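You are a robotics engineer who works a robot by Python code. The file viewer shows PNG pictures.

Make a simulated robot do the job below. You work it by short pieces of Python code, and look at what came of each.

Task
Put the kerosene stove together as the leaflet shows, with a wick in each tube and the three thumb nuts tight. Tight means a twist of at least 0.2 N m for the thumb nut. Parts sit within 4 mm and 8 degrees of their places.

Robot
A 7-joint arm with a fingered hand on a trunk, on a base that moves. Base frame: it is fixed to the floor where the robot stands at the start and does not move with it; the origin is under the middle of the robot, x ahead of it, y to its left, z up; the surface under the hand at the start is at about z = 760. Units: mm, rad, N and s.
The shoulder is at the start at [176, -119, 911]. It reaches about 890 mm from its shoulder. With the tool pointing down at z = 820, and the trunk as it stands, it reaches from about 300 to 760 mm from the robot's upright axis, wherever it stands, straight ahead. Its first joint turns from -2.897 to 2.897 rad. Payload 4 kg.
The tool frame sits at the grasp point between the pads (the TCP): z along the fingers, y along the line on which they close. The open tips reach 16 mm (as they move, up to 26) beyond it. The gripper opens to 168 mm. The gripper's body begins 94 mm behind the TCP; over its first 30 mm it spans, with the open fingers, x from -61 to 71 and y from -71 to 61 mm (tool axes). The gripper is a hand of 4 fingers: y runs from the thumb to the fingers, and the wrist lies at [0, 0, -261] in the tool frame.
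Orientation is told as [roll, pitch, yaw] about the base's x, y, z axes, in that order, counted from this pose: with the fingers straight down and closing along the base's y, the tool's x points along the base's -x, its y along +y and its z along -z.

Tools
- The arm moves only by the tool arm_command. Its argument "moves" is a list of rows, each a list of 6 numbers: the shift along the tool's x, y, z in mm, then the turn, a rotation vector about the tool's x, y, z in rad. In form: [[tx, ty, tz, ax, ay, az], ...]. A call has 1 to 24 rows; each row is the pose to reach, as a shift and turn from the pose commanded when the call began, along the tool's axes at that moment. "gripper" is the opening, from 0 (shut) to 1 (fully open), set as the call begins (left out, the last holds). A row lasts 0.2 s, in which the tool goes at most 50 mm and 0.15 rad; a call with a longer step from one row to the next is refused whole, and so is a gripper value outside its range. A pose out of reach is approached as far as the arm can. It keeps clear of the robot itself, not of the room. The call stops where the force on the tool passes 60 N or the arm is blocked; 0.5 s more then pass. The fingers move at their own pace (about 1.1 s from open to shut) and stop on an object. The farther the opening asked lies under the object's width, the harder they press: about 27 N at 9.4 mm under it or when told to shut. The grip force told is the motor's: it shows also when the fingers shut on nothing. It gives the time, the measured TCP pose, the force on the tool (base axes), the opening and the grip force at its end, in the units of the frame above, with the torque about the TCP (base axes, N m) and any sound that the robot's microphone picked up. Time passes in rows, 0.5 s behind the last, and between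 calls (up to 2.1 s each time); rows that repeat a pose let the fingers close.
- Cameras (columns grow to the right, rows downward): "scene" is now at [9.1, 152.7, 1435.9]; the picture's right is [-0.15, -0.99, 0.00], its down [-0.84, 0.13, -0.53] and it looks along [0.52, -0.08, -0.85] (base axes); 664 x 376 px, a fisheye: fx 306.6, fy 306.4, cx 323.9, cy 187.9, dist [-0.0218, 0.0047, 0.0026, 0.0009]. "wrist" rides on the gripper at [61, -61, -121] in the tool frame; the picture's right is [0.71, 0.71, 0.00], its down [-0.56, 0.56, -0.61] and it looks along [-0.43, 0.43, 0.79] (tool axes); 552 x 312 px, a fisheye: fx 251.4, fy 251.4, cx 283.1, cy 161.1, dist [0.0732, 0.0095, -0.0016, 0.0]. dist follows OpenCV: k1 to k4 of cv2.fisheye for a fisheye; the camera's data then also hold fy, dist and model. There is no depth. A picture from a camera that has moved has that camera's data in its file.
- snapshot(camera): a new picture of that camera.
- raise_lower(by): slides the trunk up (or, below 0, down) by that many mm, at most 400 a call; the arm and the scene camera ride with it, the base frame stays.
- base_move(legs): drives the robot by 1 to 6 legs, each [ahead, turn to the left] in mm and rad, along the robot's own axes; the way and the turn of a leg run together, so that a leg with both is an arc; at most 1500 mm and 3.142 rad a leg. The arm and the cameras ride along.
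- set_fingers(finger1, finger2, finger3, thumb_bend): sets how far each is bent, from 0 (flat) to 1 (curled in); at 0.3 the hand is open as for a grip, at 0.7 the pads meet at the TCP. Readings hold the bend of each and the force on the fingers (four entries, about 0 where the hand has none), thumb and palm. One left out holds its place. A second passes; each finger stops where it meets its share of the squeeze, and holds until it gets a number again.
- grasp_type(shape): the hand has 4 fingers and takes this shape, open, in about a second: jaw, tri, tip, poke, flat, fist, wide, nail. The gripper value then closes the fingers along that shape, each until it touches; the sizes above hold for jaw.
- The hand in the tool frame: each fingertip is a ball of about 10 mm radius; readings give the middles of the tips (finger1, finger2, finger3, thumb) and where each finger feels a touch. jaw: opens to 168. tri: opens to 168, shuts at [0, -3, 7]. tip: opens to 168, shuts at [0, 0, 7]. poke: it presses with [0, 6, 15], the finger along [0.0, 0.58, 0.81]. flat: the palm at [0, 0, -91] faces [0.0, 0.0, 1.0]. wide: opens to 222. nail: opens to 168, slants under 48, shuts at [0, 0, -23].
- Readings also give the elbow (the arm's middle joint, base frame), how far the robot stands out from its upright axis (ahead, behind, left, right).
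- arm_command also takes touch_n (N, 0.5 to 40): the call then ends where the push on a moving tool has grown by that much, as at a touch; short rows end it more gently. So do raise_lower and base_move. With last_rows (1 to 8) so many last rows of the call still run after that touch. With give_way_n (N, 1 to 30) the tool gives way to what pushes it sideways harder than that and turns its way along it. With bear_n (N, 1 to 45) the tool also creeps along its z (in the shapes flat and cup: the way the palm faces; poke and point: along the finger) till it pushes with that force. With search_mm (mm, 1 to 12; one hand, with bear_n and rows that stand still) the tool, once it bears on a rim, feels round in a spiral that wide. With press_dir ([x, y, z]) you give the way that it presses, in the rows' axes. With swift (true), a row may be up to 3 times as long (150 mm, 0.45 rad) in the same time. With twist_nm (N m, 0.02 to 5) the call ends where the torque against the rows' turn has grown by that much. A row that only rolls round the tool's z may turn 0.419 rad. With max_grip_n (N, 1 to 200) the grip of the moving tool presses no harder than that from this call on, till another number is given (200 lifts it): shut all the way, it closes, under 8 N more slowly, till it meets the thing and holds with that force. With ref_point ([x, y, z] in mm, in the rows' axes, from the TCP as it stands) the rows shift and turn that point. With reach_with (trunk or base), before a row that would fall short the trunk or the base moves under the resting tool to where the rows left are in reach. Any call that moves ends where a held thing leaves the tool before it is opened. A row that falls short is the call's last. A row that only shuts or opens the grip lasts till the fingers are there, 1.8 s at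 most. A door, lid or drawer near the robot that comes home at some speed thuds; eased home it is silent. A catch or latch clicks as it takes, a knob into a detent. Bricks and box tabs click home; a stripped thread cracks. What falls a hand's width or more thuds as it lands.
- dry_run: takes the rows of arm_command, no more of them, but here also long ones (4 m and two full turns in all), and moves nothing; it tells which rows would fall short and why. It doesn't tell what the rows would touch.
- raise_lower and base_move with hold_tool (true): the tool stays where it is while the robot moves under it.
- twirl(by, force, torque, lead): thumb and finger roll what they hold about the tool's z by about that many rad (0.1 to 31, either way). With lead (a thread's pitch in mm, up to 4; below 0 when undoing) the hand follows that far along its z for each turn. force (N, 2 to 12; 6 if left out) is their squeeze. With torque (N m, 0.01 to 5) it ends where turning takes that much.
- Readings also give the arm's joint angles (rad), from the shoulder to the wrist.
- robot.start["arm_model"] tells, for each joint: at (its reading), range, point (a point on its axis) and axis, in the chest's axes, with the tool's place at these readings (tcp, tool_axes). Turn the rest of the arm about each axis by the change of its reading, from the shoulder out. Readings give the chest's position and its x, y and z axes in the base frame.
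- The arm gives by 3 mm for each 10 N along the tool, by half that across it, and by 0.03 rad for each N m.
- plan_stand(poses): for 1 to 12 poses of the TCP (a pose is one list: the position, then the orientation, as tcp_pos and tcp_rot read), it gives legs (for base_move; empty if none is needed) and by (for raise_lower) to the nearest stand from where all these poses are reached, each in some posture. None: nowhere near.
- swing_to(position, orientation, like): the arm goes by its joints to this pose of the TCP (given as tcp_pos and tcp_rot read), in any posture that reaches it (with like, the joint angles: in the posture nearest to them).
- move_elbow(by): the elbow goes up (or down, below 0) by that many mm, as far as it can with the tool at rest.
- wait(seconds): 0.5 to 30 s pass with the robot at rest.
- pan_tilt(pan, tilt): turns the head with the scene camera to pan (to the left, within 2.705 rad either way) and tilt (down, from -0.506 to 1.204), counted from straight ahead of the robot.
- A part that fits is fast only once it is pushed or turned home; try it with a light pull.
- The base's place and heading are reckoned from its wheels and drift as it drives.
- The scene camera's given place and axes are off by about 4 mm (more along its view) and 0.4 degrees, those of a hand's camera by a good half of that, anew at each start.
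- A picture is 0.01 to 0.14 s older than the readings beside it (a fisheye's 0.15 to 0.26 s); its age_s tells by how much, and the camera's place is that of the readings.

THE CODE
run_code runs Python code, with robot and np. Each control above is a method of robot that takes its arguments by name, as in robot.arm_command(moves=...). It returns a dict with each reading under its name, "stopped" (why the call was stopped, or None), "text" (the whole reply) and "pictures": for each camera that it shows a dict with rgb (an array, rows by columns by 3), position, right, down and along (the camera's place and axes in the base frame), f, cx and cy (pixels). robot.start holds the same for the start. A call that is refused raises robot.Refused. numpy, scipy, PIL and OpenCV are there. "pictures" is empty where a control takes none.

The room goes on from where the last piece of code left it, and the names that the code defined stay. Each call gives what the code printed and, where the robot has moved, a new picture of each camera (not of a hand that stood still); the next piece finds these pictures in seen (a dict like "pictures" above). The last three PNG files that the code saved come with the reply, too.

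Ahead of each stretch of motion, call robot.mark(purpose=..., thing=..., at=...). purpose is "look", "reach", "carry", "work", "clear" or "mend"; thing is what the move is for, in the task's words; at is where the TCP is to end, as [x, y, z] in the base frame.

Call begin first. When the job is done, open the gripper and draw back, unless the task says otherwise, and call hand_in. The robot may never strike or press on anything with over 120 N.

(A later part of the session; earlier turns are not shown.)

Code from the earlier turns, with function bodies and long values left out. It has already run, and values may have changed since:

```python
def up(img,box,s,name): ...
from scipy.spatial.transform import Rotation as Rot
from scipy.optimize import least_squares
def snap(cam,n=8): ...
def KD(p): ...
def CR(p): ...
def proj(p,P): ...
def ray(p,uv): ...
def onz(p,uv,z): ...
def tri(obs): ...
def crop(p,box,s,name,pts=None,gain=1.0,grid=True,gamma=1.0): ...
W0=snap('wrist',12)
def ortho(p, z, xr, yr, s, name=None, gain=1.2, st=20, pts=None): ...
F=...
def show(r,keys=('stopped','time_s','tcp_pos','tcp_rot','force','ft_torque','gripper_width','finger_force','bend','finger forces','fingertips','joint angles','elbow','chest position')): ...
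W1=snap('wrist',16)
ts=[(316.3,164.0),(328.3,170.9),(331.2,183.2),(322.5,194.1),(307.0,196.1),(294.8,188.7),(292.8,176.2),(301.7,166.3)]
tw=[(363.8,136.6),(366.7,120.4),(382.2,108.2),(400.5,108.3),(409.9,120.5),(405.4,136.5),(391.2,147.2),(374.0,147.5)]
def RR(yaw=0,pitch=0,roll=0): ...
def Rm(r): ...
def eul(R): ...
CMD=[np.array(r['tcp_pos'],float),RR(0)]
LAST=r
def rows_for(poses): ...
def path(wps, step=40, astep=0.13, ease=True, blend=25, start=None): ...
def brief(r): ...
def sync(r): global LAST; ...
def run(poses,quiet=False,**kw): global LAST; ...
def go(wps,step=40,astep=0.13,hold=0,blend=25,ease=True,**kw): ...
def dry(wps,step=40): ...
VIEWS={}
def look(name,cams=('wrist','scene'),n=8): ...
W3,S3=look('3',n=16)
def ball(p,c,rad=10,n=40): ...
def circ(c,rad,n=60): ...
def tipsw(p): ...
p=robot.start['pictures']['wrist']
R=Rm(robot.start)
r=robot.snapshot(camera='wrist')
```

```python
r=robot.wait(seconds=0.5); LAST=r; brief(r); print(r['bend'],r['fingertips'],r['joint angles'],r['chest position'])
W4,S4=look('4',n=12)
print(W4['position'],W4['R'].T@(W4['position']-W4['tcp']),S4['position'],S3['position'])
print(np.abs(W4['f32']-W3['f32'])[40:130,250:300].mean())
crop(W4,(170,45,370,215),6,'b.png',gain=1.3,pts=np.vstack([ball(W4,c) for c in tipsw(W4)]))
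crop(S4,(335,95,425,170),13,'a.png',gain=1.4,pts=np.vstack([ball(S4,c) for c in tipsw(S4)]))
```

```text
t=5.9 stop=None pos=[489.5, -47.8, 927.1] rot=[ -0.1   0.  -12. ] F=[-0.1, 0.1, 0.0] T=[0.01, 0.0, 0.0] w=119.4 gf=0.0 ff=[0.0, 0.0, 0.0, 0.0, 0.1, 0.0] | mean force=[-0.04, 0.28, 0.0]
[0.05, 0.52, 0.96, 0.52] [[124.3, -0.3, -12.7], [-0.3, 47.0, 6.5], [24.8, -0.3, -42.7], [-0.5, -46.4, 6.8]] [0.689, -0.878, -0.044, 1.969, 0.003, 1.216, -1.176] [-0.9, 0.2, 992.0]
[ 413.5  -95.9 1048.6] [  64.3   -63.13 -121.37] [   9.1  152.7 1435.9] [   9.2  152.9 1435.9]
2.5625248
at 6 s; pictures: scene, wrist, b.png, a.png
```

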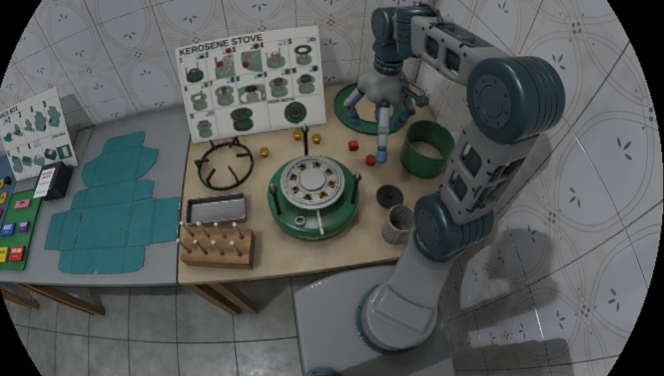

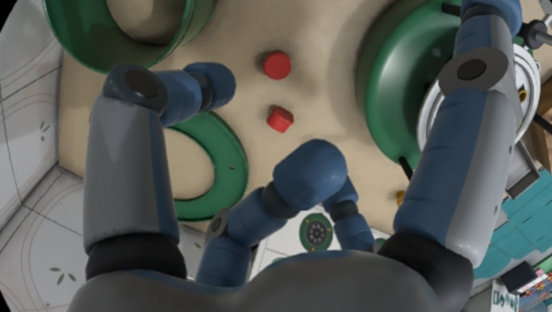

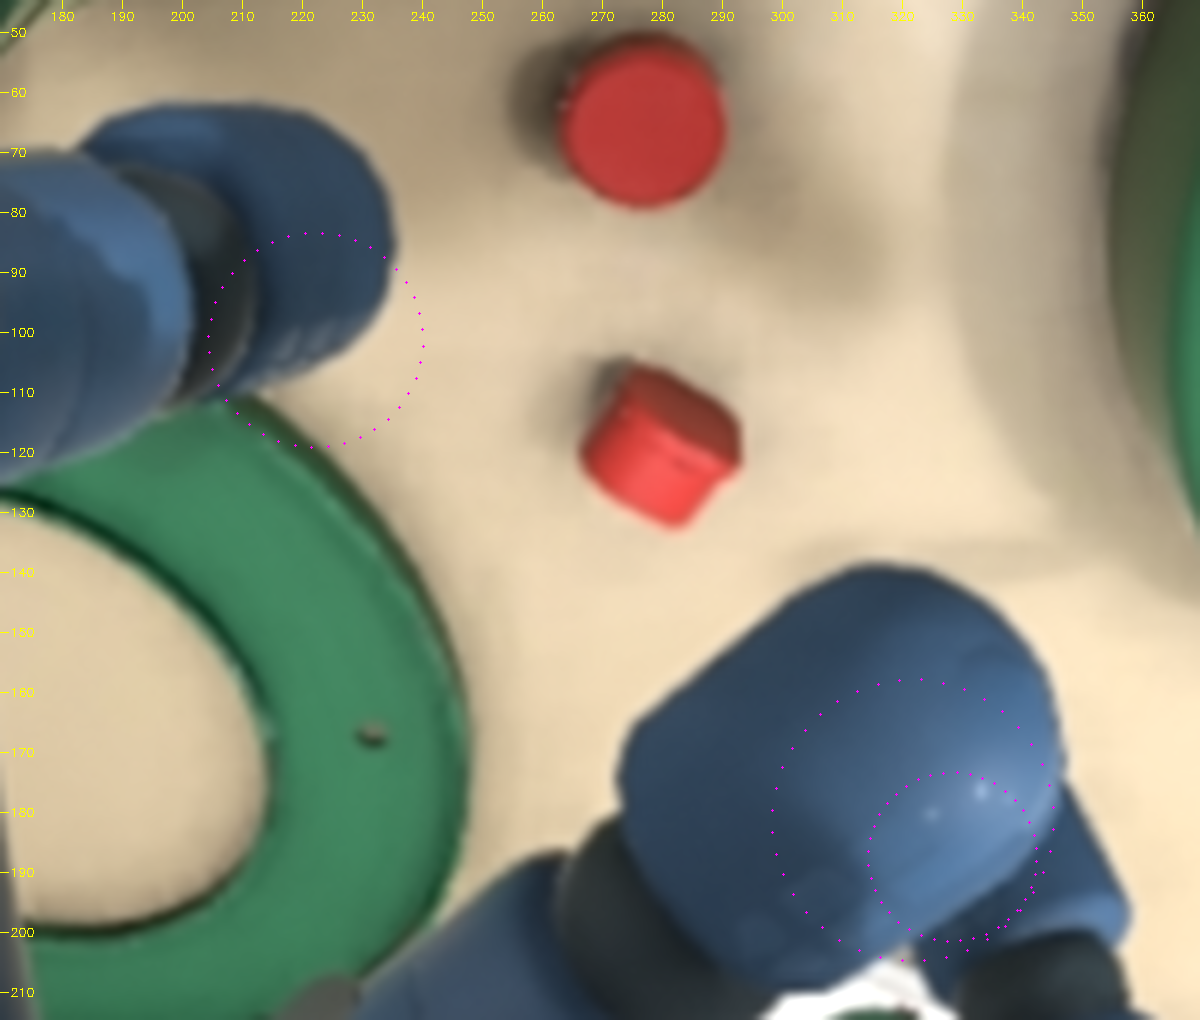

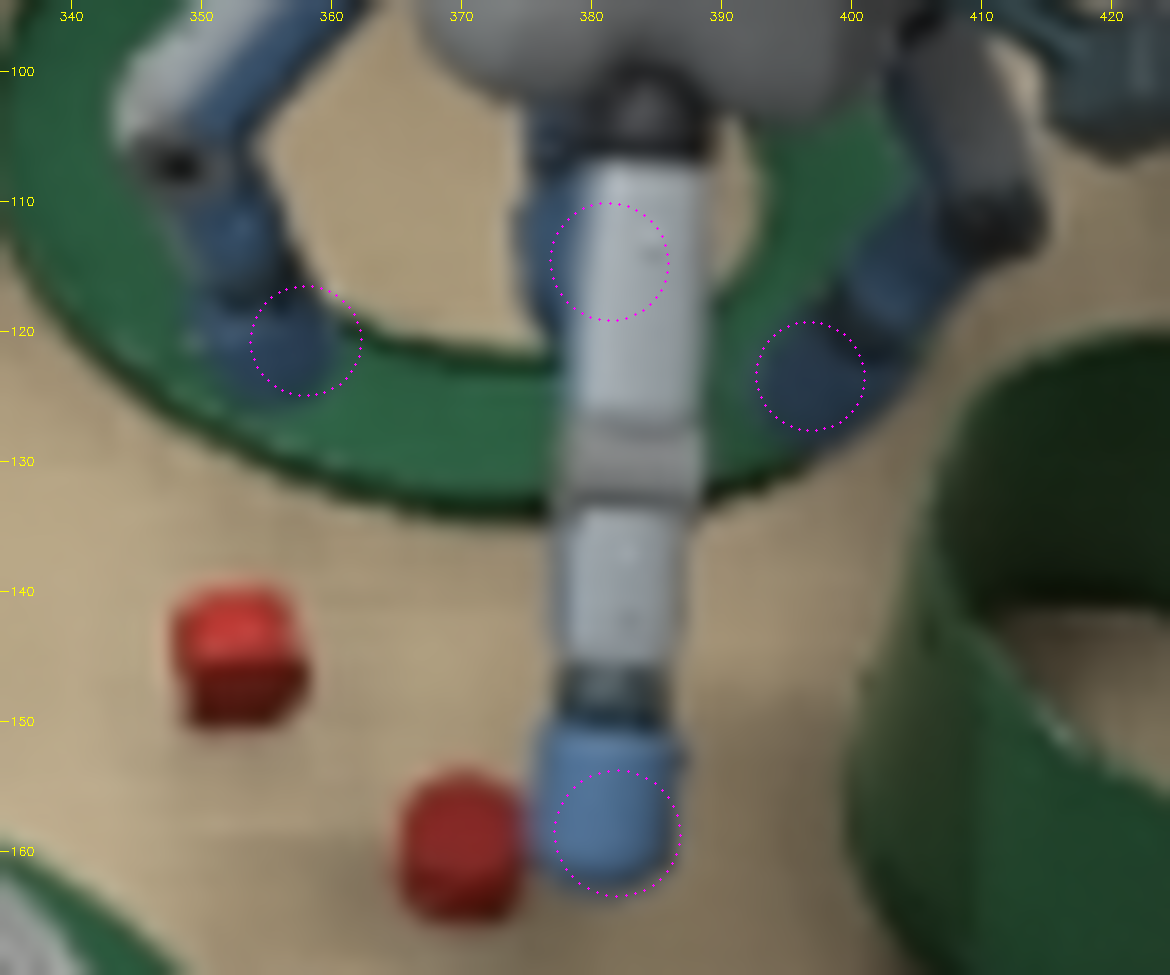

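```python
crop(W0,(100,0,180,90),8,'a.png',gain=1.5,gamma=0.7)
crop(W0,(385,0,465,90),8,'b.png',gain=1.5,gamma=0.7)
crop(W0,(165,185,400,270),6,'c.png',gain=1.5,gamma=0.7)
```

```text
at 6 s; pictures: a.png, b.png, c.png
```

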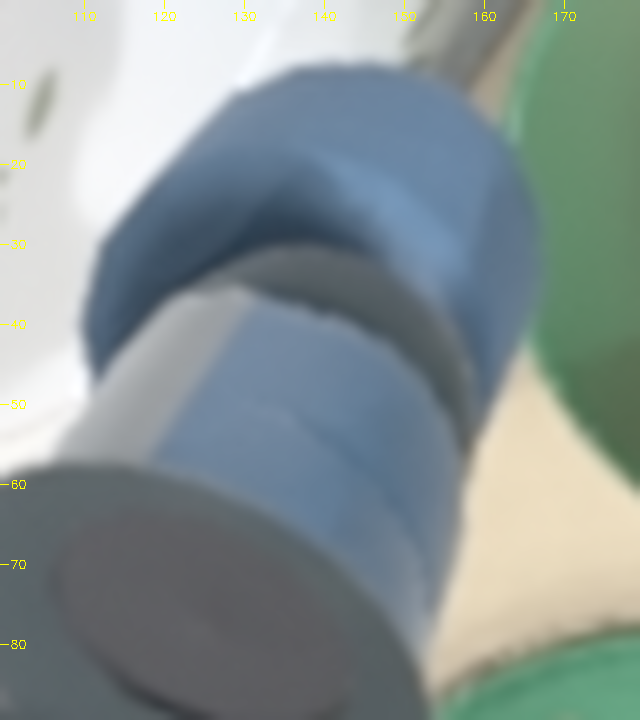

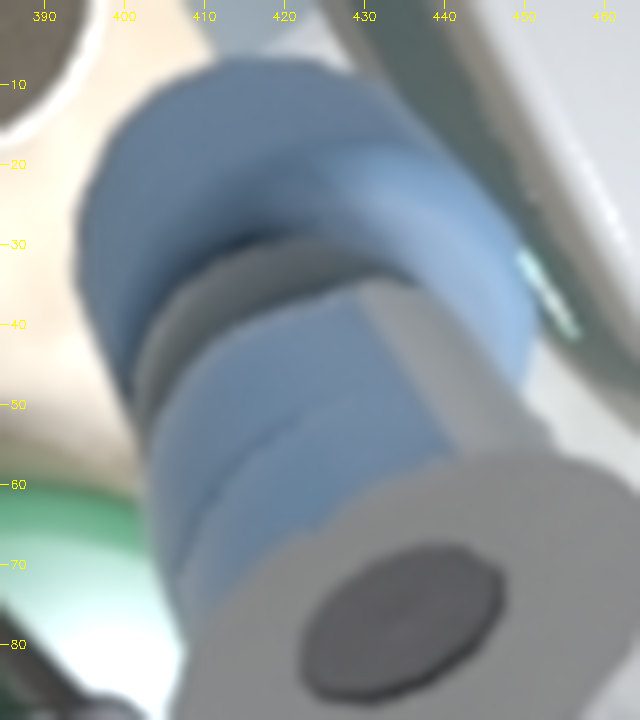

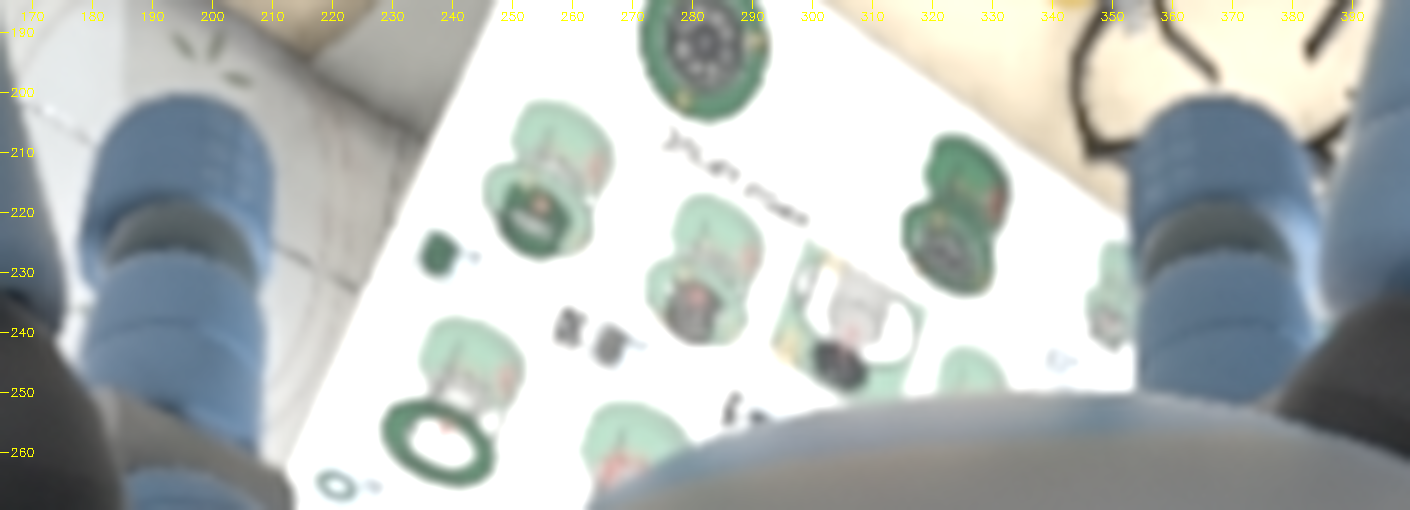

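```python
def px(box,s,pts): return (np.array(pts,float)+.5)/s-.5+np.array(box[:2])
sil={3:px((100,0),8,[(237,95),(300,70),(360,61),(410,68),(470,103),(515,155),(538,210),(543,260),(535,315)]),
0:px((385,0),8,[(76,280),(74,230),(90,170),(125,120),(175,75),(220,57),(280,55),(330,68),(380,100)]),
2:px((165,185),6,[(93,165),(110,128),(140,103),(185,92),(225,100),(255,125),(272,165)]),
1:px((165,185),6,[(1129,165),(1140,130),(1170,103),(1215,94),(1255,101),(1285,128),(1305,165)])}
a=np.radians(37.95); s2=np.sqrt(.5)
CN=np.array([[s2,-s2*np.cos(a),-s2*np.sin(a)],[s2,s2*np.cos(a),s2*np.sin(a)],[0,-np.sin(a),np.cos(a)]])
def mk(p,pos,C):
    q=dict(p); q['position']=np.array(pos); q['right'],q['down'],q['along']=C.T; return q
dirs=np.array([[1,0],[0,1],[-1,0],[0,-1.]])
def res(x):
    c=mk(W0,np.array([61,-61,-121.])+x[:3],CN@Rot.from_rotvec(x[3:6]).as_matrix()); o=[]
    for k,uv in sil.items():
        C=np.r_[dirs[k]*x[6],x[7]]-c['position']; L=np.linalg.norm(C); d=ray(c,uv)
        o+=list((np.arccos(d@C/L)-np.arcsin(x[8]/L))*251/0.4)
    return np.r_[o,x[:3]/2.5,x[3:6]/0.005,(x[6]-96)/4,(x[7]-7)/2]
f=least_squares(res,[0,0,0,0,0,0,94,7,11]); print(f.x[:3],np.degrees(f.x[3:6]),f.x[6:],np.std(f.fun[:32])*.4)
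WT=mk(W0,np.array([61,-61,-121.])+f.x[:3],CN@Rot.from_rotvec(f.x[3:6]).as_matrix())
print(proj(WT,[0,0,7]),proj(mk(W0,[61,-61,-121.],CN),[0,0,7]))
for p in (W0,W1,W3,W4): print(np.degrees(eul(CR(p)@CN.T)), p['position']-CR(p)@CN.T@np.array([61,-61,-121.]))
crop(W4,(0,0,552,312),2.6,'a.png',gain=1.2)
```

```text
[0.35 1.65 0.34] [-0.08  0.06 -0.04] [99.11  6.78 12.35] 0.2313836565687798
[280.55 142.37] [283.1  143.67]
[-0.01 -0.07  0.06] [ 424.67 -110.97 1119.25]
[-0.02 -0.06  0.06] [ 424.67 -111.07 1119.25]
[ -0.07  -0.   -12.01] [486.12 -48.57 927.64]
[ -0.06  -0.02 -12.02] [485.87 -49.09 927.55]
at 6 s; pictures: a.png
```

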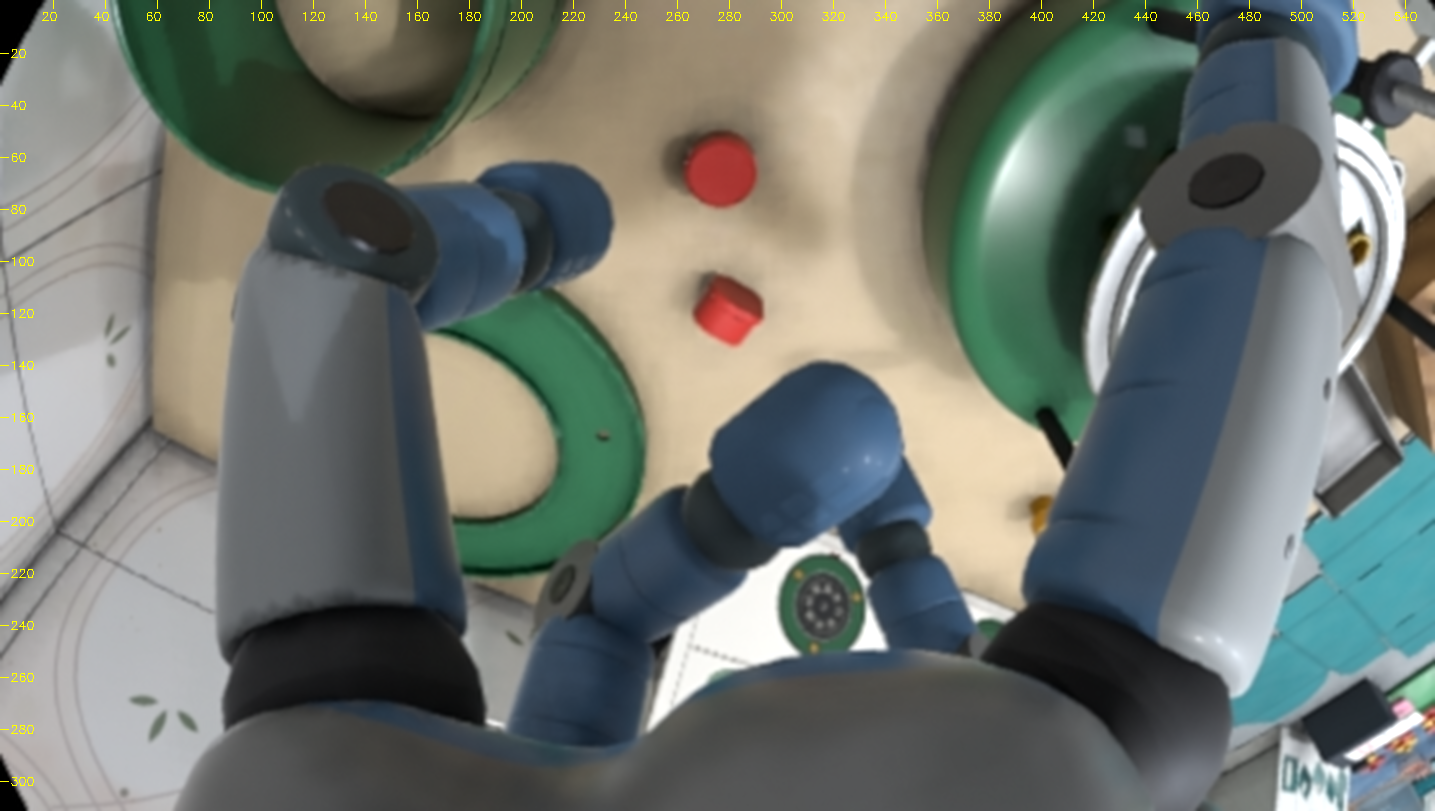

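```python
TN=np.array([61,-61,-121.])
def toolpose(p):   # tool pose implied by the picture's camera data
    R=CR(p)@CN.T; return p['position']-R@TN,R
MW=np.r_[f.x[:6]].copy(); MS=np.zeros(6)
def cal(p,mw=None,ms=None,d=np.zeros(6)):
    mw=MW if mw is None else mw; ms=MS if ms is None else ms
    if p['cam']=='wrist':
        t,R=toolpose(p); t=t+d[:3]; R=Rot.from_rotvec(d[3:]).as_matrix()@R
        return mk(p,t+R@(TN+mw[:3]),R@CN@Rot.from_rotvec(mw[3:]).as_matrix())
    return mk(p,p['position']+CR(p)@ms[:3]+d[:3],Rot.from_rotvec(d[3:]).as_matrix()@CR(p)@Rot.from_rotvec(ms[3:]).as_matrix())
def silres(mw,g):
    c=mk(W0,TN+mw[:3],CN@Rot.from_rotvec(mw[3:6]).as_matrix()); o=[]
    for k,uv in sil.items():
        C=np.r_[dirs[k]*g[0],g[1]]-c['position']; L=np.linalg.norm(C); d=ray(c,uv)
        o+=list((np.arccos(d@C/L)-np.arcsin(g[2]/L))*251/0.8)
    return np.r_[o,(g[0]-96)/5,(g[1]-7)/3]
OBS={}
for k,(a_,b_) in F.items():
    if k in('tubeR','tubeR2','knob','postRfoot'): continue
    OBS[k]={'S0':a_,'W0':b_}
for i in range(8): OBS['t%d'%i]={'S0':ts[i],'W0':tw[i]}
OBS['neck']={'S0':(299.7,219.9),'W0':(426.5,107.9)}
OBS['cap']['W4']=(276.9,66.0); OBS['h1']['W4']=(231.6,167.2)
OBS['t3']['W4']=(522.2,95.2)
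OBS['postR']['W4']=(535.5,34.5)
def BA(extra=None,sig=0.35,verbose=True,pp=1.0):
    global MW,MS,PTS,DV
    names=[k for k in OBS if len(OBS[k])>1]; vs=sorted({v for k in names for v in OBS[k]})
    X0=np.array([tri([(cal(VIEWS[v]),np.array(uv)) for v,uv in OBS[k].items()])[0] for k in names])
    idx={v:[i for i,k in enumerate(names) if v in OBS[k]] for v in vs}; UV={v:np.array([OBS[names[i]][v] for i in idx[v]],float) for v in vs}
    nv=len(vs); sc=np.array([1,1,1,1e-3,1e-3,1e-3])
    def un(x): return x[:6]*sc,x[6:12]*sc,x[12:15],x[15:15+6*nv].reshape(nv,6)*sc,x[15+6*nv:].reshape(-1,3)
    def rs(x,split=False):
        mw,ms,g,D,X=un(x); o=[]
        for j,v in enumerate(vs): o.append((proj(cal(VIEWS[v],mw,ms,D[j]),X[idx[v]])-UV[v]).ravel()/sig)
        if split: return o
        o+=[silres(mw,g),mw/np.array([2.5,2.5,2.5,.004,.004,.004]),ms/np.array([4,4,6,.007,.007,.007])]
        for j,v in enumerate(vs): o.append(D[j]/(np.array([pp,pp,pp,.0015,.0015,.0015]) if v[0]=='W' else np.array([.3,.3,.3,.0005,.0005,.0005])))
        if extra: o.append(extra(dict(zip(names,X))))
        return np.concatenate(o)
    x0=np.r_[MW/sc,MS/sc,99,7,12,np.zeros(6*nv),X0.ravel()]
    s=least_squares(rs,x0,loss='soft_l1',f_scale=2)
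    MW,MS,g,D,X=un(s.x); PTS=dict(zip(names,X)); DV=dict(zip(vs,D))
    if verbose:
        print('MW',MW[:3],np.degrees(MW[3:]),'MS',MS[:3],np.degrees(MS[3:]),'g',g)
        for j,(v,o) in enumerate(zip(vs,rs(s.x,True))):
            o=o.reshape(-1,2)*sig; bad=[(names[idx[v][i]],np.round(o[i],1).tolist()) for i in range(len(o)) if np.abs(o[i]).max()>0.8]
            print(v,'d',D[j][:3],np.degrees(D[j][3:]),'rms',round(np.sqrt((o**2).mean()),2),bad)
        print({k:np.round(x,1).tolist() for k,x in PTS.items()})
def V(v): return cal(VIEWS[v],d=DV.get(v,np.zeros(6)))
def extra(P):
    T=np.array([P['t%d'%i] for i in range(8)]); H=np.array([P[k] for k in('h1','h2','h3')]); N=np.array([P[k] for k in('nutA','nutB','nutC')])
    return np.r_[(T[:,2]-T[:,2].mean())/.3,(H[:,2]-H[:,2].mean())/.3,(N[:,2]-N[:,2].mean())/.5,(P['postR'][2]-P['postF'][2])/.5]
BA(extra,pp=1.5)
```

```text
MW [0.2  1.68 0.98] [-0.12  0.08 -0.03] MS [ 1.04 -4.26 -0.99] [-0.19  0.78 -0.29] g [98.82  6.96 12.34]
S0 d [ 0.02 -0.01  0.01] [-0.  0. -0.] rms 0.59 [('postF', [-1.6, 0.5]), ('t3', [-3.3, -0.2])]
W0 d [-1.94  0.56  0.11] [ 0.12  0.09 -0.03] rms 0.77 [('postR', [-2.8, -0.6]), ('t3', [2.0, 3.2])]
W4 d [ 1.36 -0.35 -0.44] [-0.12 -0.07  0.04] rms 5.22 [('t3', [-7.2, -12.9])]
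{'cap': [484.3, -57.7, 785.7], 'nutB': [575.2, 78.7, 794.2], 'nutA': [596.4, 130.3, 794.0], 'nutC': [547.6, 225.8, 794.0], 'spreadknob': [365.5, -80.6, 790.2], 'h1': [644.7, -33.4, 773.1], 'h2': [654.4, -202.6, 773.2], 'h3': [796.3, -110.9, 773.1], 'burner': [382.5, 112.8, 877.0], 'postR': [339.2, 26.0, 928.4], 'postF': [482.4, 119.8, 929.5], 'leafcorner': [639.8, 39.6, 778.9], 't0': [424.1, 97.3, 872.2], 't1': [401.5, 73.3, 872.2], 't2': [368.0, 72.4, 872.2], 't3': [343.8, 102.6, 872.7], 't4': [342.2, 128.9, 872.3], 't5': [365.0, 153.1, 872.2], 't6': [398.2, 154.3, 872.3], 't7': [423.1, 131.2, 872.2], 'neck': [301.3, 150.7, 844.5]}
at 6 s; pictures: none, as the robot has not moved
```

```python
OBS['t4']['W4']=OBS['t3'].pop('W4'); OBS['postR'].pop('W4')
MW=np.r_[f.x[:6]].copy(); MS=np.zeros(6)
BA(extra,pp=1.5)
crop(W4,(470,0,552,130),9,'a.png',gain=1.3,pts=proj(V('W4'),np.array([PTS[k] for k in PTS])))
crop(W4,(40,0,300,230),5,'b.png',gain=1.3,pts=proj(V('W4'),np.array([PTS[k] for k in PTS])))
```

```text
MW [-0.14  1.89  1.27] [-0.09  0.11 -0.01] MS [ 1.05 -2.75 -4.5 ] [-0.24  0.68 -0.43] g [98.49  6.89 12.28]
S0 d [ 0.01 -0.01  0.02] [-0.  0.  0.] rms 0.17 []
W0 d [-2.02  0.52 -0.62] [ 0.02 -0.01  0.03] rms 0.13 []
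W4 d [ 1.77 -0.34  0.19] [ 0.    0.01 -0.02] rms 0.1 []
{'cap': [485.6, -56.9, 782.0], 'nutB': [577.2, 80.4, 789.3], 'nutA': [598.5, 132.5, 789.1], 'nutC': [549.2, 228.7, 789.1], 'spreadknob': [365.8, -80.6, 786.4], 'h1': [647.7, -32.4, 769.3], 'h2': [657.0, -203.1, 769.3], 'h3': [799.8, -110.4, 769.3], 'burner': [382.7, 114.2, 873.3], 'postR': [336.8, 27.5, 930.1], 'postF': [481.1, 118.7, 930.4], 'leafcorner': [642.4, 41.1, 774.1], 't0': [425.0, 99.0, 867.7], 't1': [402.1, 74.7, 867.7], 't2': [368.4, 73.7, 867.7], 't3': [343.3, 96.7, 867.7], 't4': [342.1, 130.4, 867.7], 't5': [365.3, 155.0, 867.7], 't6': [398.7, 156.4, 867.7], 't7': [423.9, 133.1, 867.7], 'neck': [301.0, 152.3, 840.2]}
at 6 s; pictures: a.png, b.png
```

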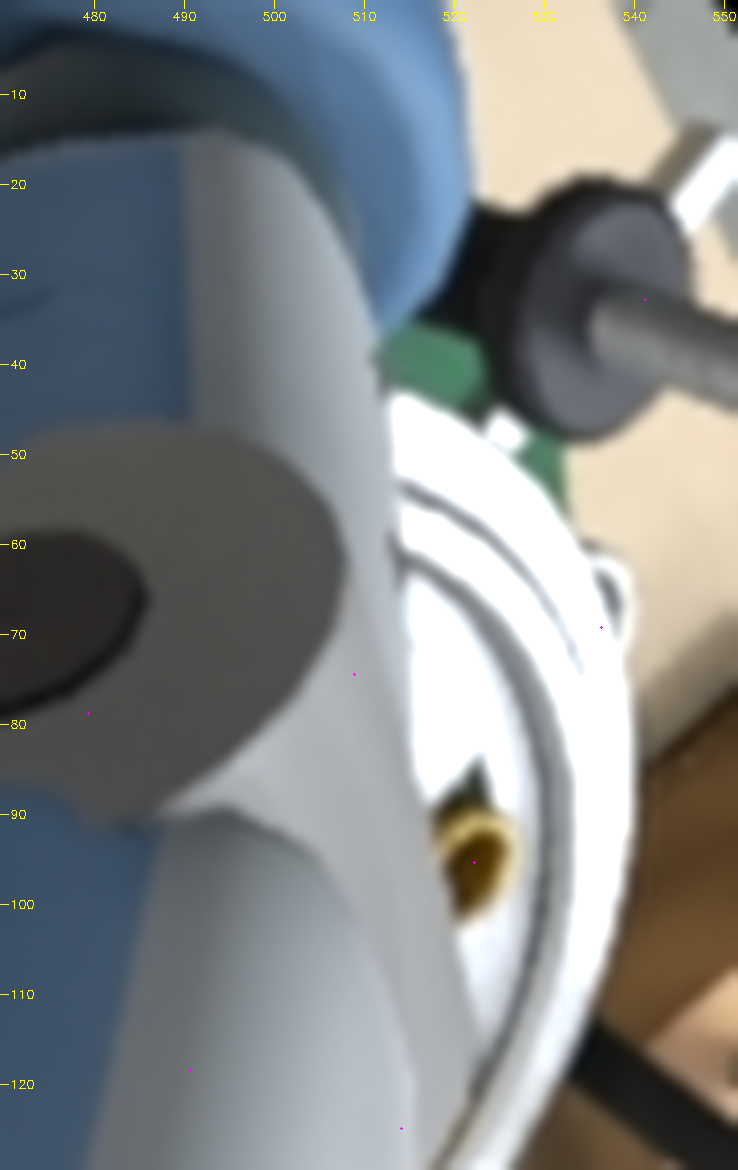

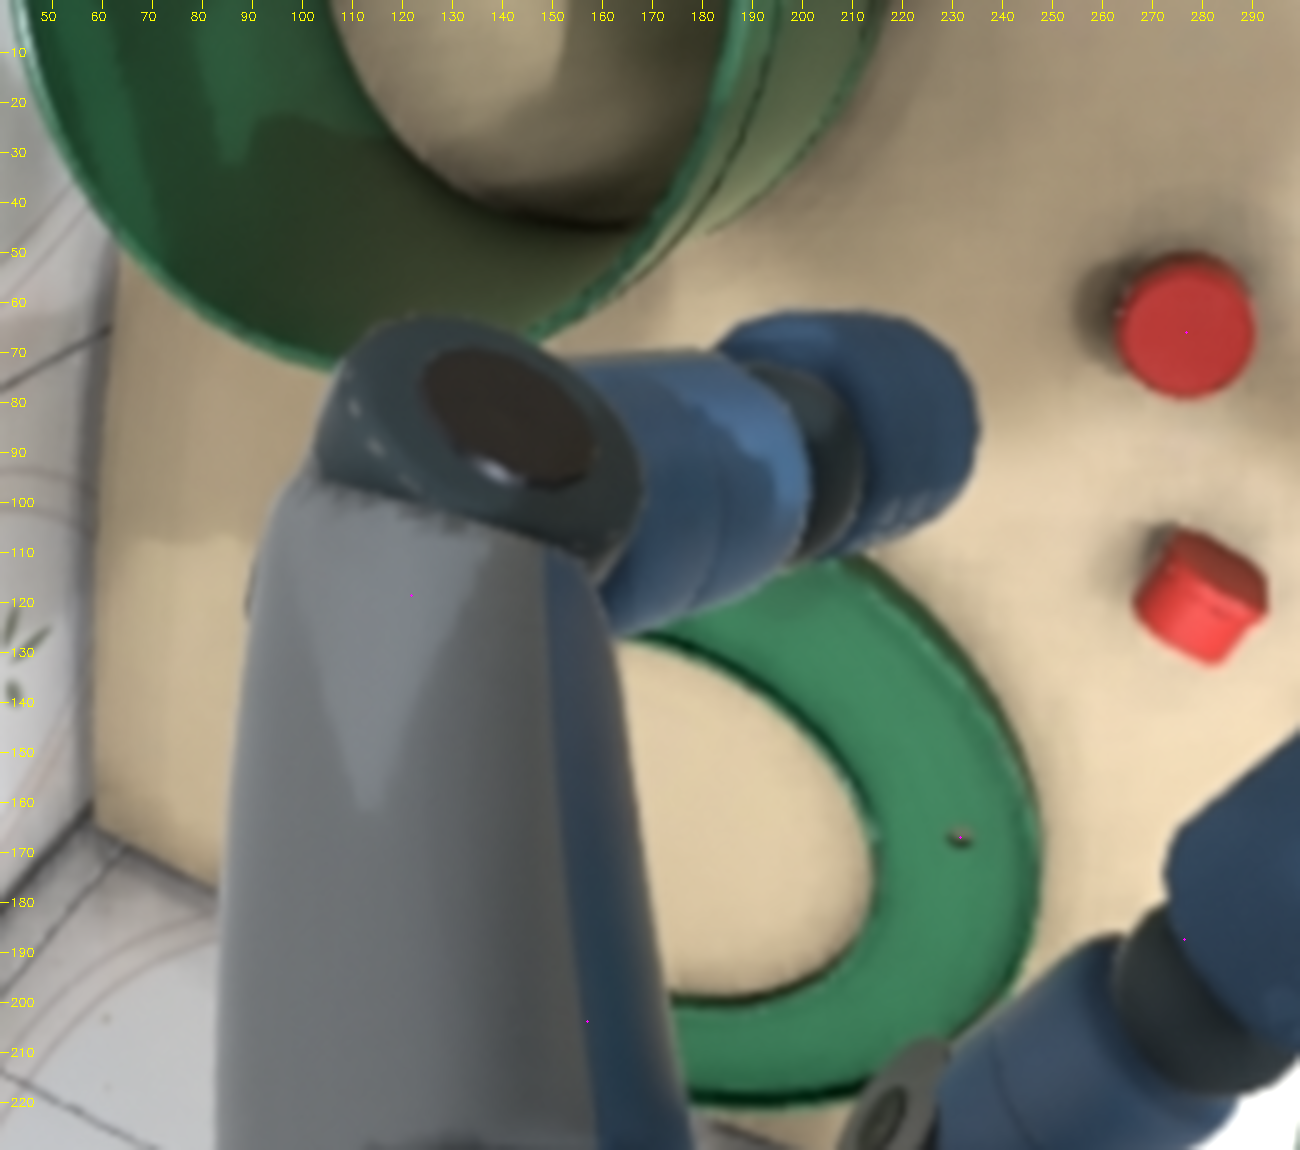

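```python
from scipy.ndimage import map_coordinates, gaussian_filter1d
def samp(p,uv):
    img=p['f32'] if 'f32' in p else p['rgb'].astype(np.float32)
    return np.stack([map_coordinates(img[...,c],[uv[...,1],uv[...,0]],order=1,mode='nearest') for c in range(3)],-1)
def edges(p,P3,w=2.5,fn=None,thr=6):
    # nearest strong edge along the normal of a projected 3D polyline (closed or open)
    uv=proj(p,P3); t=np.gradient(uv,axis=0); t/=np.linalg.norm(t,axis=1,keepdims=True); n=np.stack([t[:,1],-t[:,0]],1)
    s=np.arange(-w-1,w+1.01,0.2); I=samp(p,uv[:,None]+n[:,None]*s[None,:,None])
    if fn is not None: I=fn(I)[...,None]
    G=np.linalg.norm(gaussian_filter1d(I,3,axis=1,order=1),axis=2)*5
    G[:,np.abs(s)>w]=0; j=G.argmax(1); ok=(G.max(1)>thr)&(np.abs(s[j])<w-0.15)
    H,Wd=p['rgb'].shape[:2]; ok&=(uv[:,0]>1)&(uv[:,0]<Wd-2)&(uv[:,1]>1)&(uv[:,1]<H-2)
    return (uv+n*s[j][:,None])[ok]
def arc(c,rad,a0=0,a1=360,n=40):
    t=np.radians(np.linspace(a0,a1,n)); return np.array(c,float)+rad*np.stack([np.cos(t),np.sin(t),0*t],1)
def fitcirc(obs,c0,r0,fixz=None,fixr=None):
    # obs: list of (camera, edge pixels)
    def un(x): return x[:2],(x[2] if fixz is None else fixz),(x[3] if fixr is None else fixr)
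    def rs(x):
        c,z,r=un(x); o=[]
        for p,uv in obs:
            Q=onz(p,uv,z); e=Q[:,:2]-c; L=np.linalg.norm(e,axis=1,keepdims=True); Q2=np.c_[c+e/L*r,Q[:,2]]
            tt=np.c_[-e[:,1]/L[:,0],e[:,0]/L[:,0],0*L]; a=proj(p,Q2); tg=proj(p,Q2+tt*.1)-a; tg/=np.linalg.norm(tg,axis=1,keepdims=True)
            o.append((uv-a)[:,0]*tg[:,1]-(uv-a)[:,1]*tg[:,0])
        return np.r_[np.concatenate(o),(x[2]-c0[2])*1e-3,(x[3]-r0)*1e-3]
    s=least_squares(rs,np.r_[c0,r0],loss='cauchy',f_scale=.5); c,z,r=un(s.x)
    return np.r_[c,z],r,np.median(np.abs(s.fun))
def autocirc(views,c,r,w=3,fixz=None,fixr=None,fn=None,it=3,n=50):
    # views: list of (camera, a0, a1)
    c=np.array(c,float)
    for k in range(it):
        obs=[(p,edges(p,arc(c,r,a0,a1,n),w if k<it-1 else max(1.5,w/2),fn)) for p,a0,a1 in views]; obs=[o for o in obs if len(o[1])]
        c,r,e=fitcirc(obs,c,r,fixz,fixr)
    return c,r,e,sum(len(o[1]) for o in obs)
s0,w0,w4=V('S0'),V('W0'),V('W4')
cs=px((325,70),7,[(700,353),(620,378),(580,440),(600,520),(680,590),(790,622),(870,600),(908,520),(880,440),(800,385)])
cw=px((40,0),5,[(22,10),(55,140),(120,255),(220,335),(320,368),(540,335),(630,255),(700,140),(738,20)])
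cw0=px((140,0),5,[(120,90),(135,215),(200,305),(330,357),(450,330),(530,235),(555,120),(535,20)])
c,r_,e=fitcirc([(s0,cs),(w4,cw),(w0,cw0)],[490,-205,860],68); print('casing top',c,r_,e); CAS=(c,r_)
print('ring out',autocirc([(s0,100,300),(w0,0,230)],[701.5,-115.3,769.3],118))
print('ring in',autocirc([(s0,100,260),(w0,100,260),(w4,100,200)],[701.5,-115.3,769.3],72))
print('deck',autocirc([(s0,-80,80),(w0,-10,150)],[383.6,114.9,867],72))
print('cap',autocirc([(w4,0,360)],PTS['cap'],14.8,w=2,fixz=782,fn=lambda I:I[...,0]-I[...,1]))
```

```text
casing top [ 478.26 -212.78  858.27] 67.168018259078 0.3421561208290175
ring out (array([ 706.5 , -115.84,  768.2 ]), np.float64(127.3850560252922), np.float64(0.2719074791053081), 100)
ring in (array([ 701.1 , -114.98,  772.75]), np.float64(71.2941802623774), np.float64(0.28023153562358516), 150)
deck (array([384.35, 114.05, 867.73]), np.float64(71.52779632409327), np.float64(0.1674417856151092), 78)
cap (array([485.54, -56.7 , 782.  ]), np.float64(14.572958810606746), np.float64(0.12310704877145406), 50)
at 6 s; pictures: none, as the robot has not moved
```

```python
def WTc(p): return mk(p,TN+MW[:3],CN@Rot.from_rotvec(MW[3:]).as_matrix())
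def onplane(c,uv,ax,val):
    d=ray(c,np.array(uv,float)); return c['position']+d*((val-c['position'][ax])/d[ax])
wt=WTc(W4)
print('f3 knee',onplane(wt,(216.5,222.5),1,-11),'thumb knee',onplane(wt,(141,83),0,11),'f1 knee',onplane(wt,(471,69),1,-11),'open knee',onplane(wt,(435,77),1,-11))
r=robot.set_fingers(finger2=0.585,thumb_bend=0.585); LAST=r; brief(r); print(r['bend'],r['fingertips'])
r=go([((485.6,-56.8,835),RR(-14))],step=30,hold=2); print(r['bend'],r['fingertips'])
def look(name,cams=('wrist','scene'),n=8):
    out=[]
    for c in cams:
        p=snap(c,n); p['tcp']=np.array(LAST['tcp_pos']); p['R']=Rm(LAST); p['tips']=np.array(LAST['fingertips']); p['cmd']=CMD[0].copy(); p['q']=np.array(LAST['joint angles']); p['chest']=np.array(LAST['chest position']); VIEWS[c[0].upper()+name]=p; out.append(p)
        if c=='wrist': print(name,'cmd',CMD[0],'read',p['tcp'],'cam',toolpose(p)[0],np.degrees(eul(toolpose(p)[1])))
    return out
W5,S5=look('5')
crop(W5,(0,0,552,312),2.6,'a.png',gain=1.2,pts=proj(V('W5'),np.array([PTS[k] for k in PTS])))
crop(S5,(325,70,465,210),8,'b.png',gain=1.4)
```

```text
f3 knee [-35.46 -11.   -40.57] thumb knee [ 11.   -73.91 -47.16] f1 knee [ 87.47 -11.   -58.34] open knee [ 78.89 -11.   -50.63]
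t=6.9 stop=None pos=[489.5, -47.8, 927.1] rot=[ -0.1   0.  -12. ] F=[0.1, -0.1, 0.0] T=[0.0, -0.01, 0.02] w=115.3 gf=0.1 ff=[0.1, 0.0, 0.1, 0.1, 0.1, 0.0] | mean force=[0.0, 0.02, -0.06]
[0.05, 0.58, 1.0, 0.58] [[124.3, -0.3, -12.7], [-0.2, 35.2, 7.1], [22.7, -1.3, -52.1], [0.3, -34.1, 6.9]]
t=8.4 stop=None pos=[484.0, -56.6, 833.6] rot=[  0.1  -0.2 -13.9] F=[0.0, -0.1, 0.4] T=[0.02, 0.01, 0.01] w=115.3 gf=0.1 ff=[0.0, 0.0, 0.0, 0.0, 0.0, 0.0] | mean force=[0.05, -0.16, -0.12] | joints allow a turn about the tool's z of=[4.538, -1.92]
   cmd-meas [ 1.6 -0.2  1.4] q [0.712, -0.888, 0.086, 2.173, 0.005, 0.881, -1.155] elbow [241.8, -99.4, 1249.1] chest z 992.0
[0.05, 0.58, 1.0, 0.58] [[124.3, -0.3, -12.7], [-0.2, 35.2, 7.1], [22.7, -1.3, -52.1], [0.3, -34.1, 6.9]]
5 cmd [485.6 -56.8 835. ] read [484.  -56.6 833.6] cam [483.23 -57.28 833.99] [ -0.16  -0.23 -13.97]
at 8 s; pictures: scene, wrist, a.png, b.png
```

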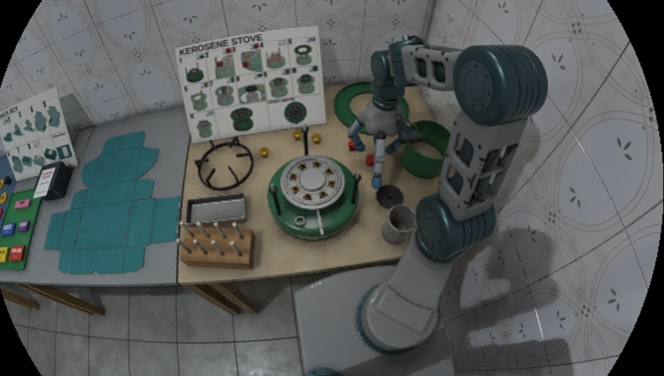

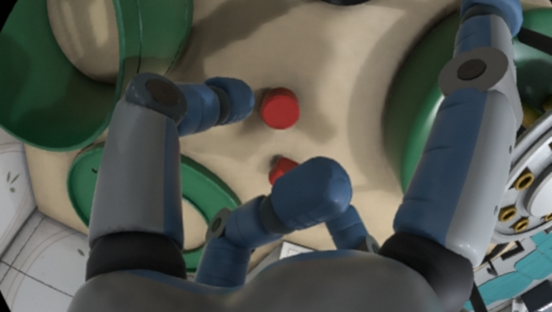

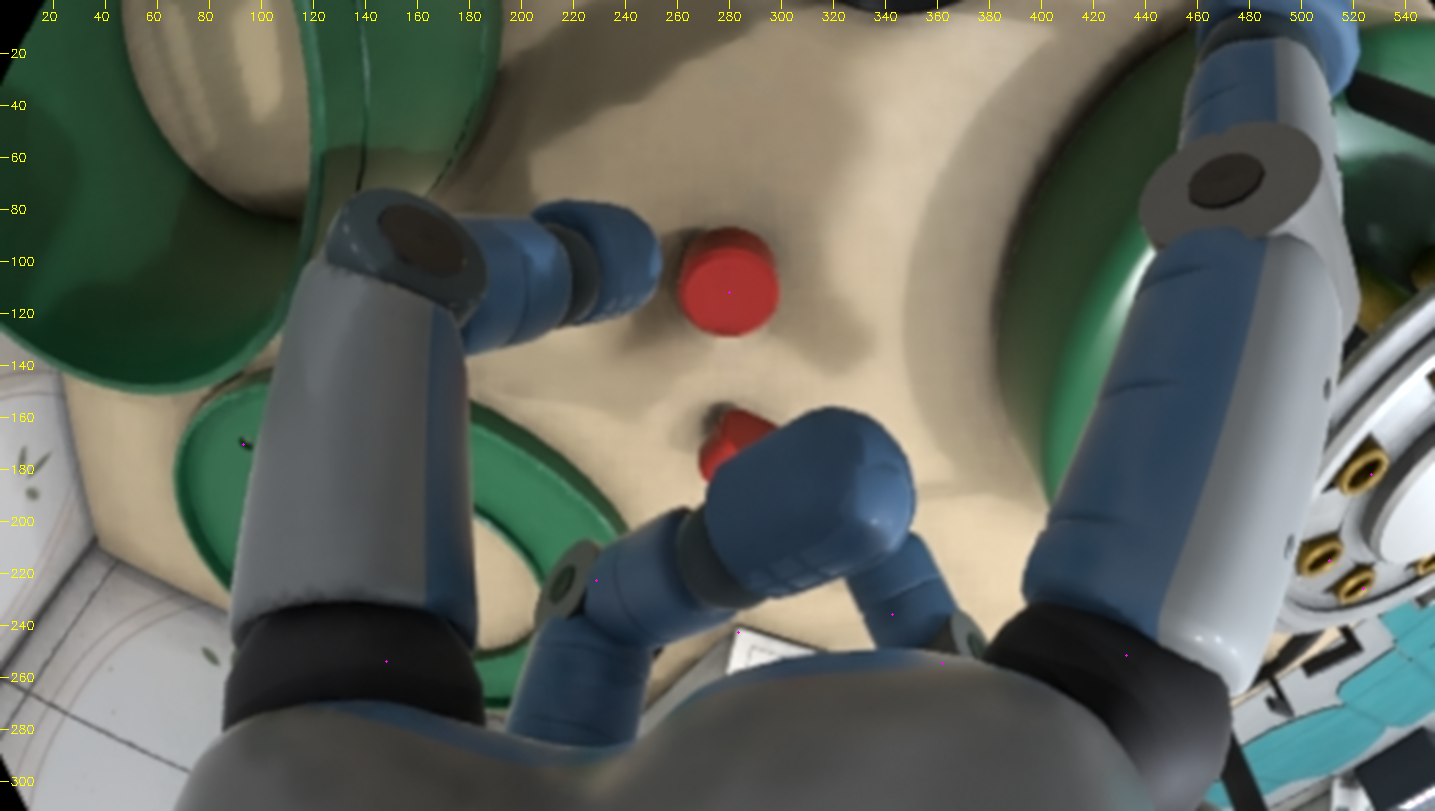

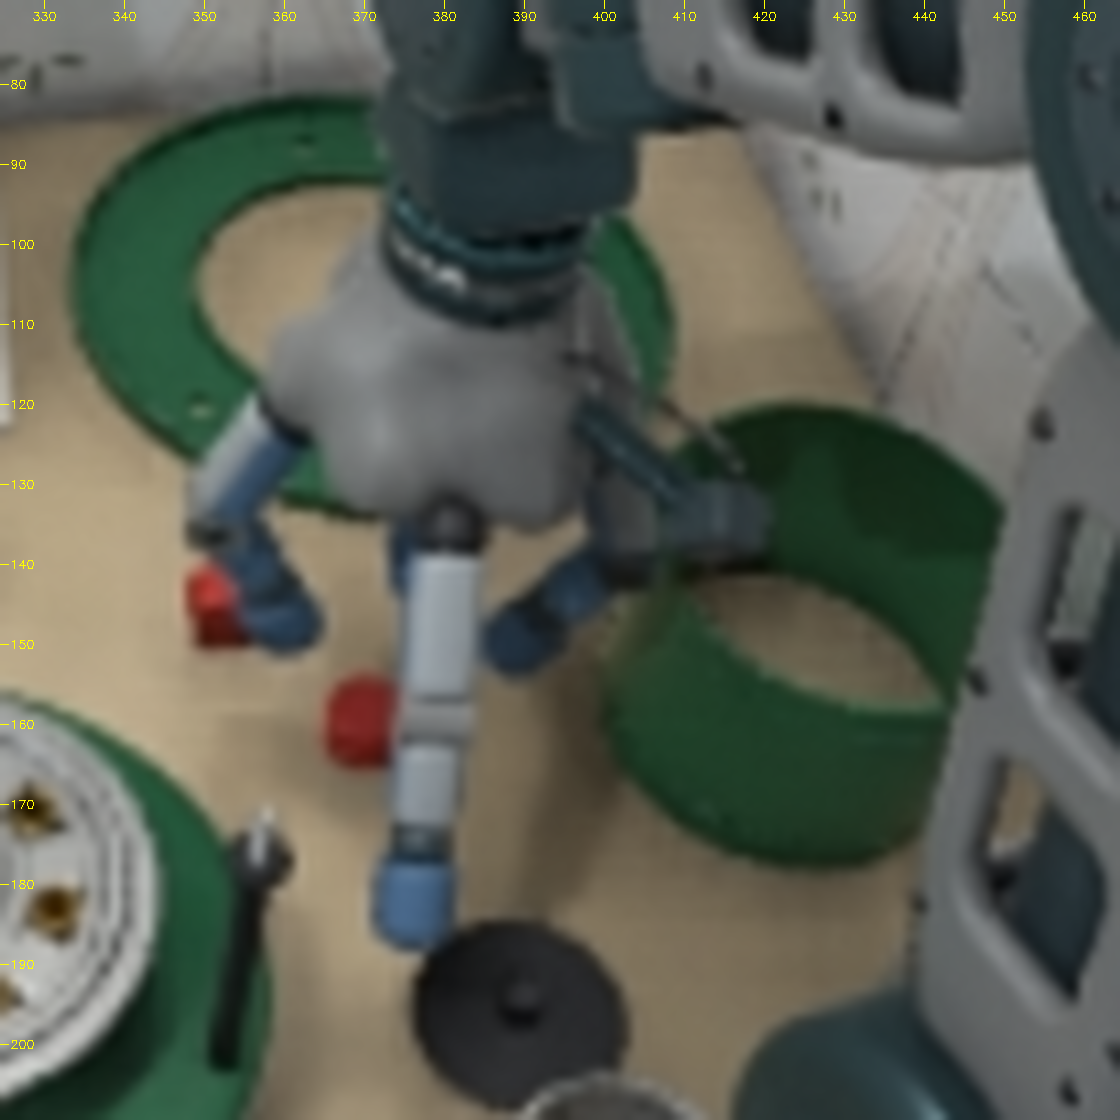

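```python
w5=V('W5')
c,r_,e,n=autocirc([(w5,0,360)],PTS['cap'],14.6,w=2.5,fixz=782,fn=lambda I:I[...,0]-0.3*I[...,1]); print(c,r_,e,n,proj(w5,c))
crop(W5,(250,75,310,135),14,'a.png',gain=1.3,pts=proj(w5,circ(c,r_)))
crop(W5,(485,140,552,245),11,'b.png',gain=1.0)
crop(W5,(60,130,310,280),5,'c.png',gain=1.3)
```

```text
[485.79 -56.6  782.  ] 14.466048973851976 0.28289914366609414 45 [280.34 112.34]
at 8 s; pictures: a.png, b.png, c.png
```

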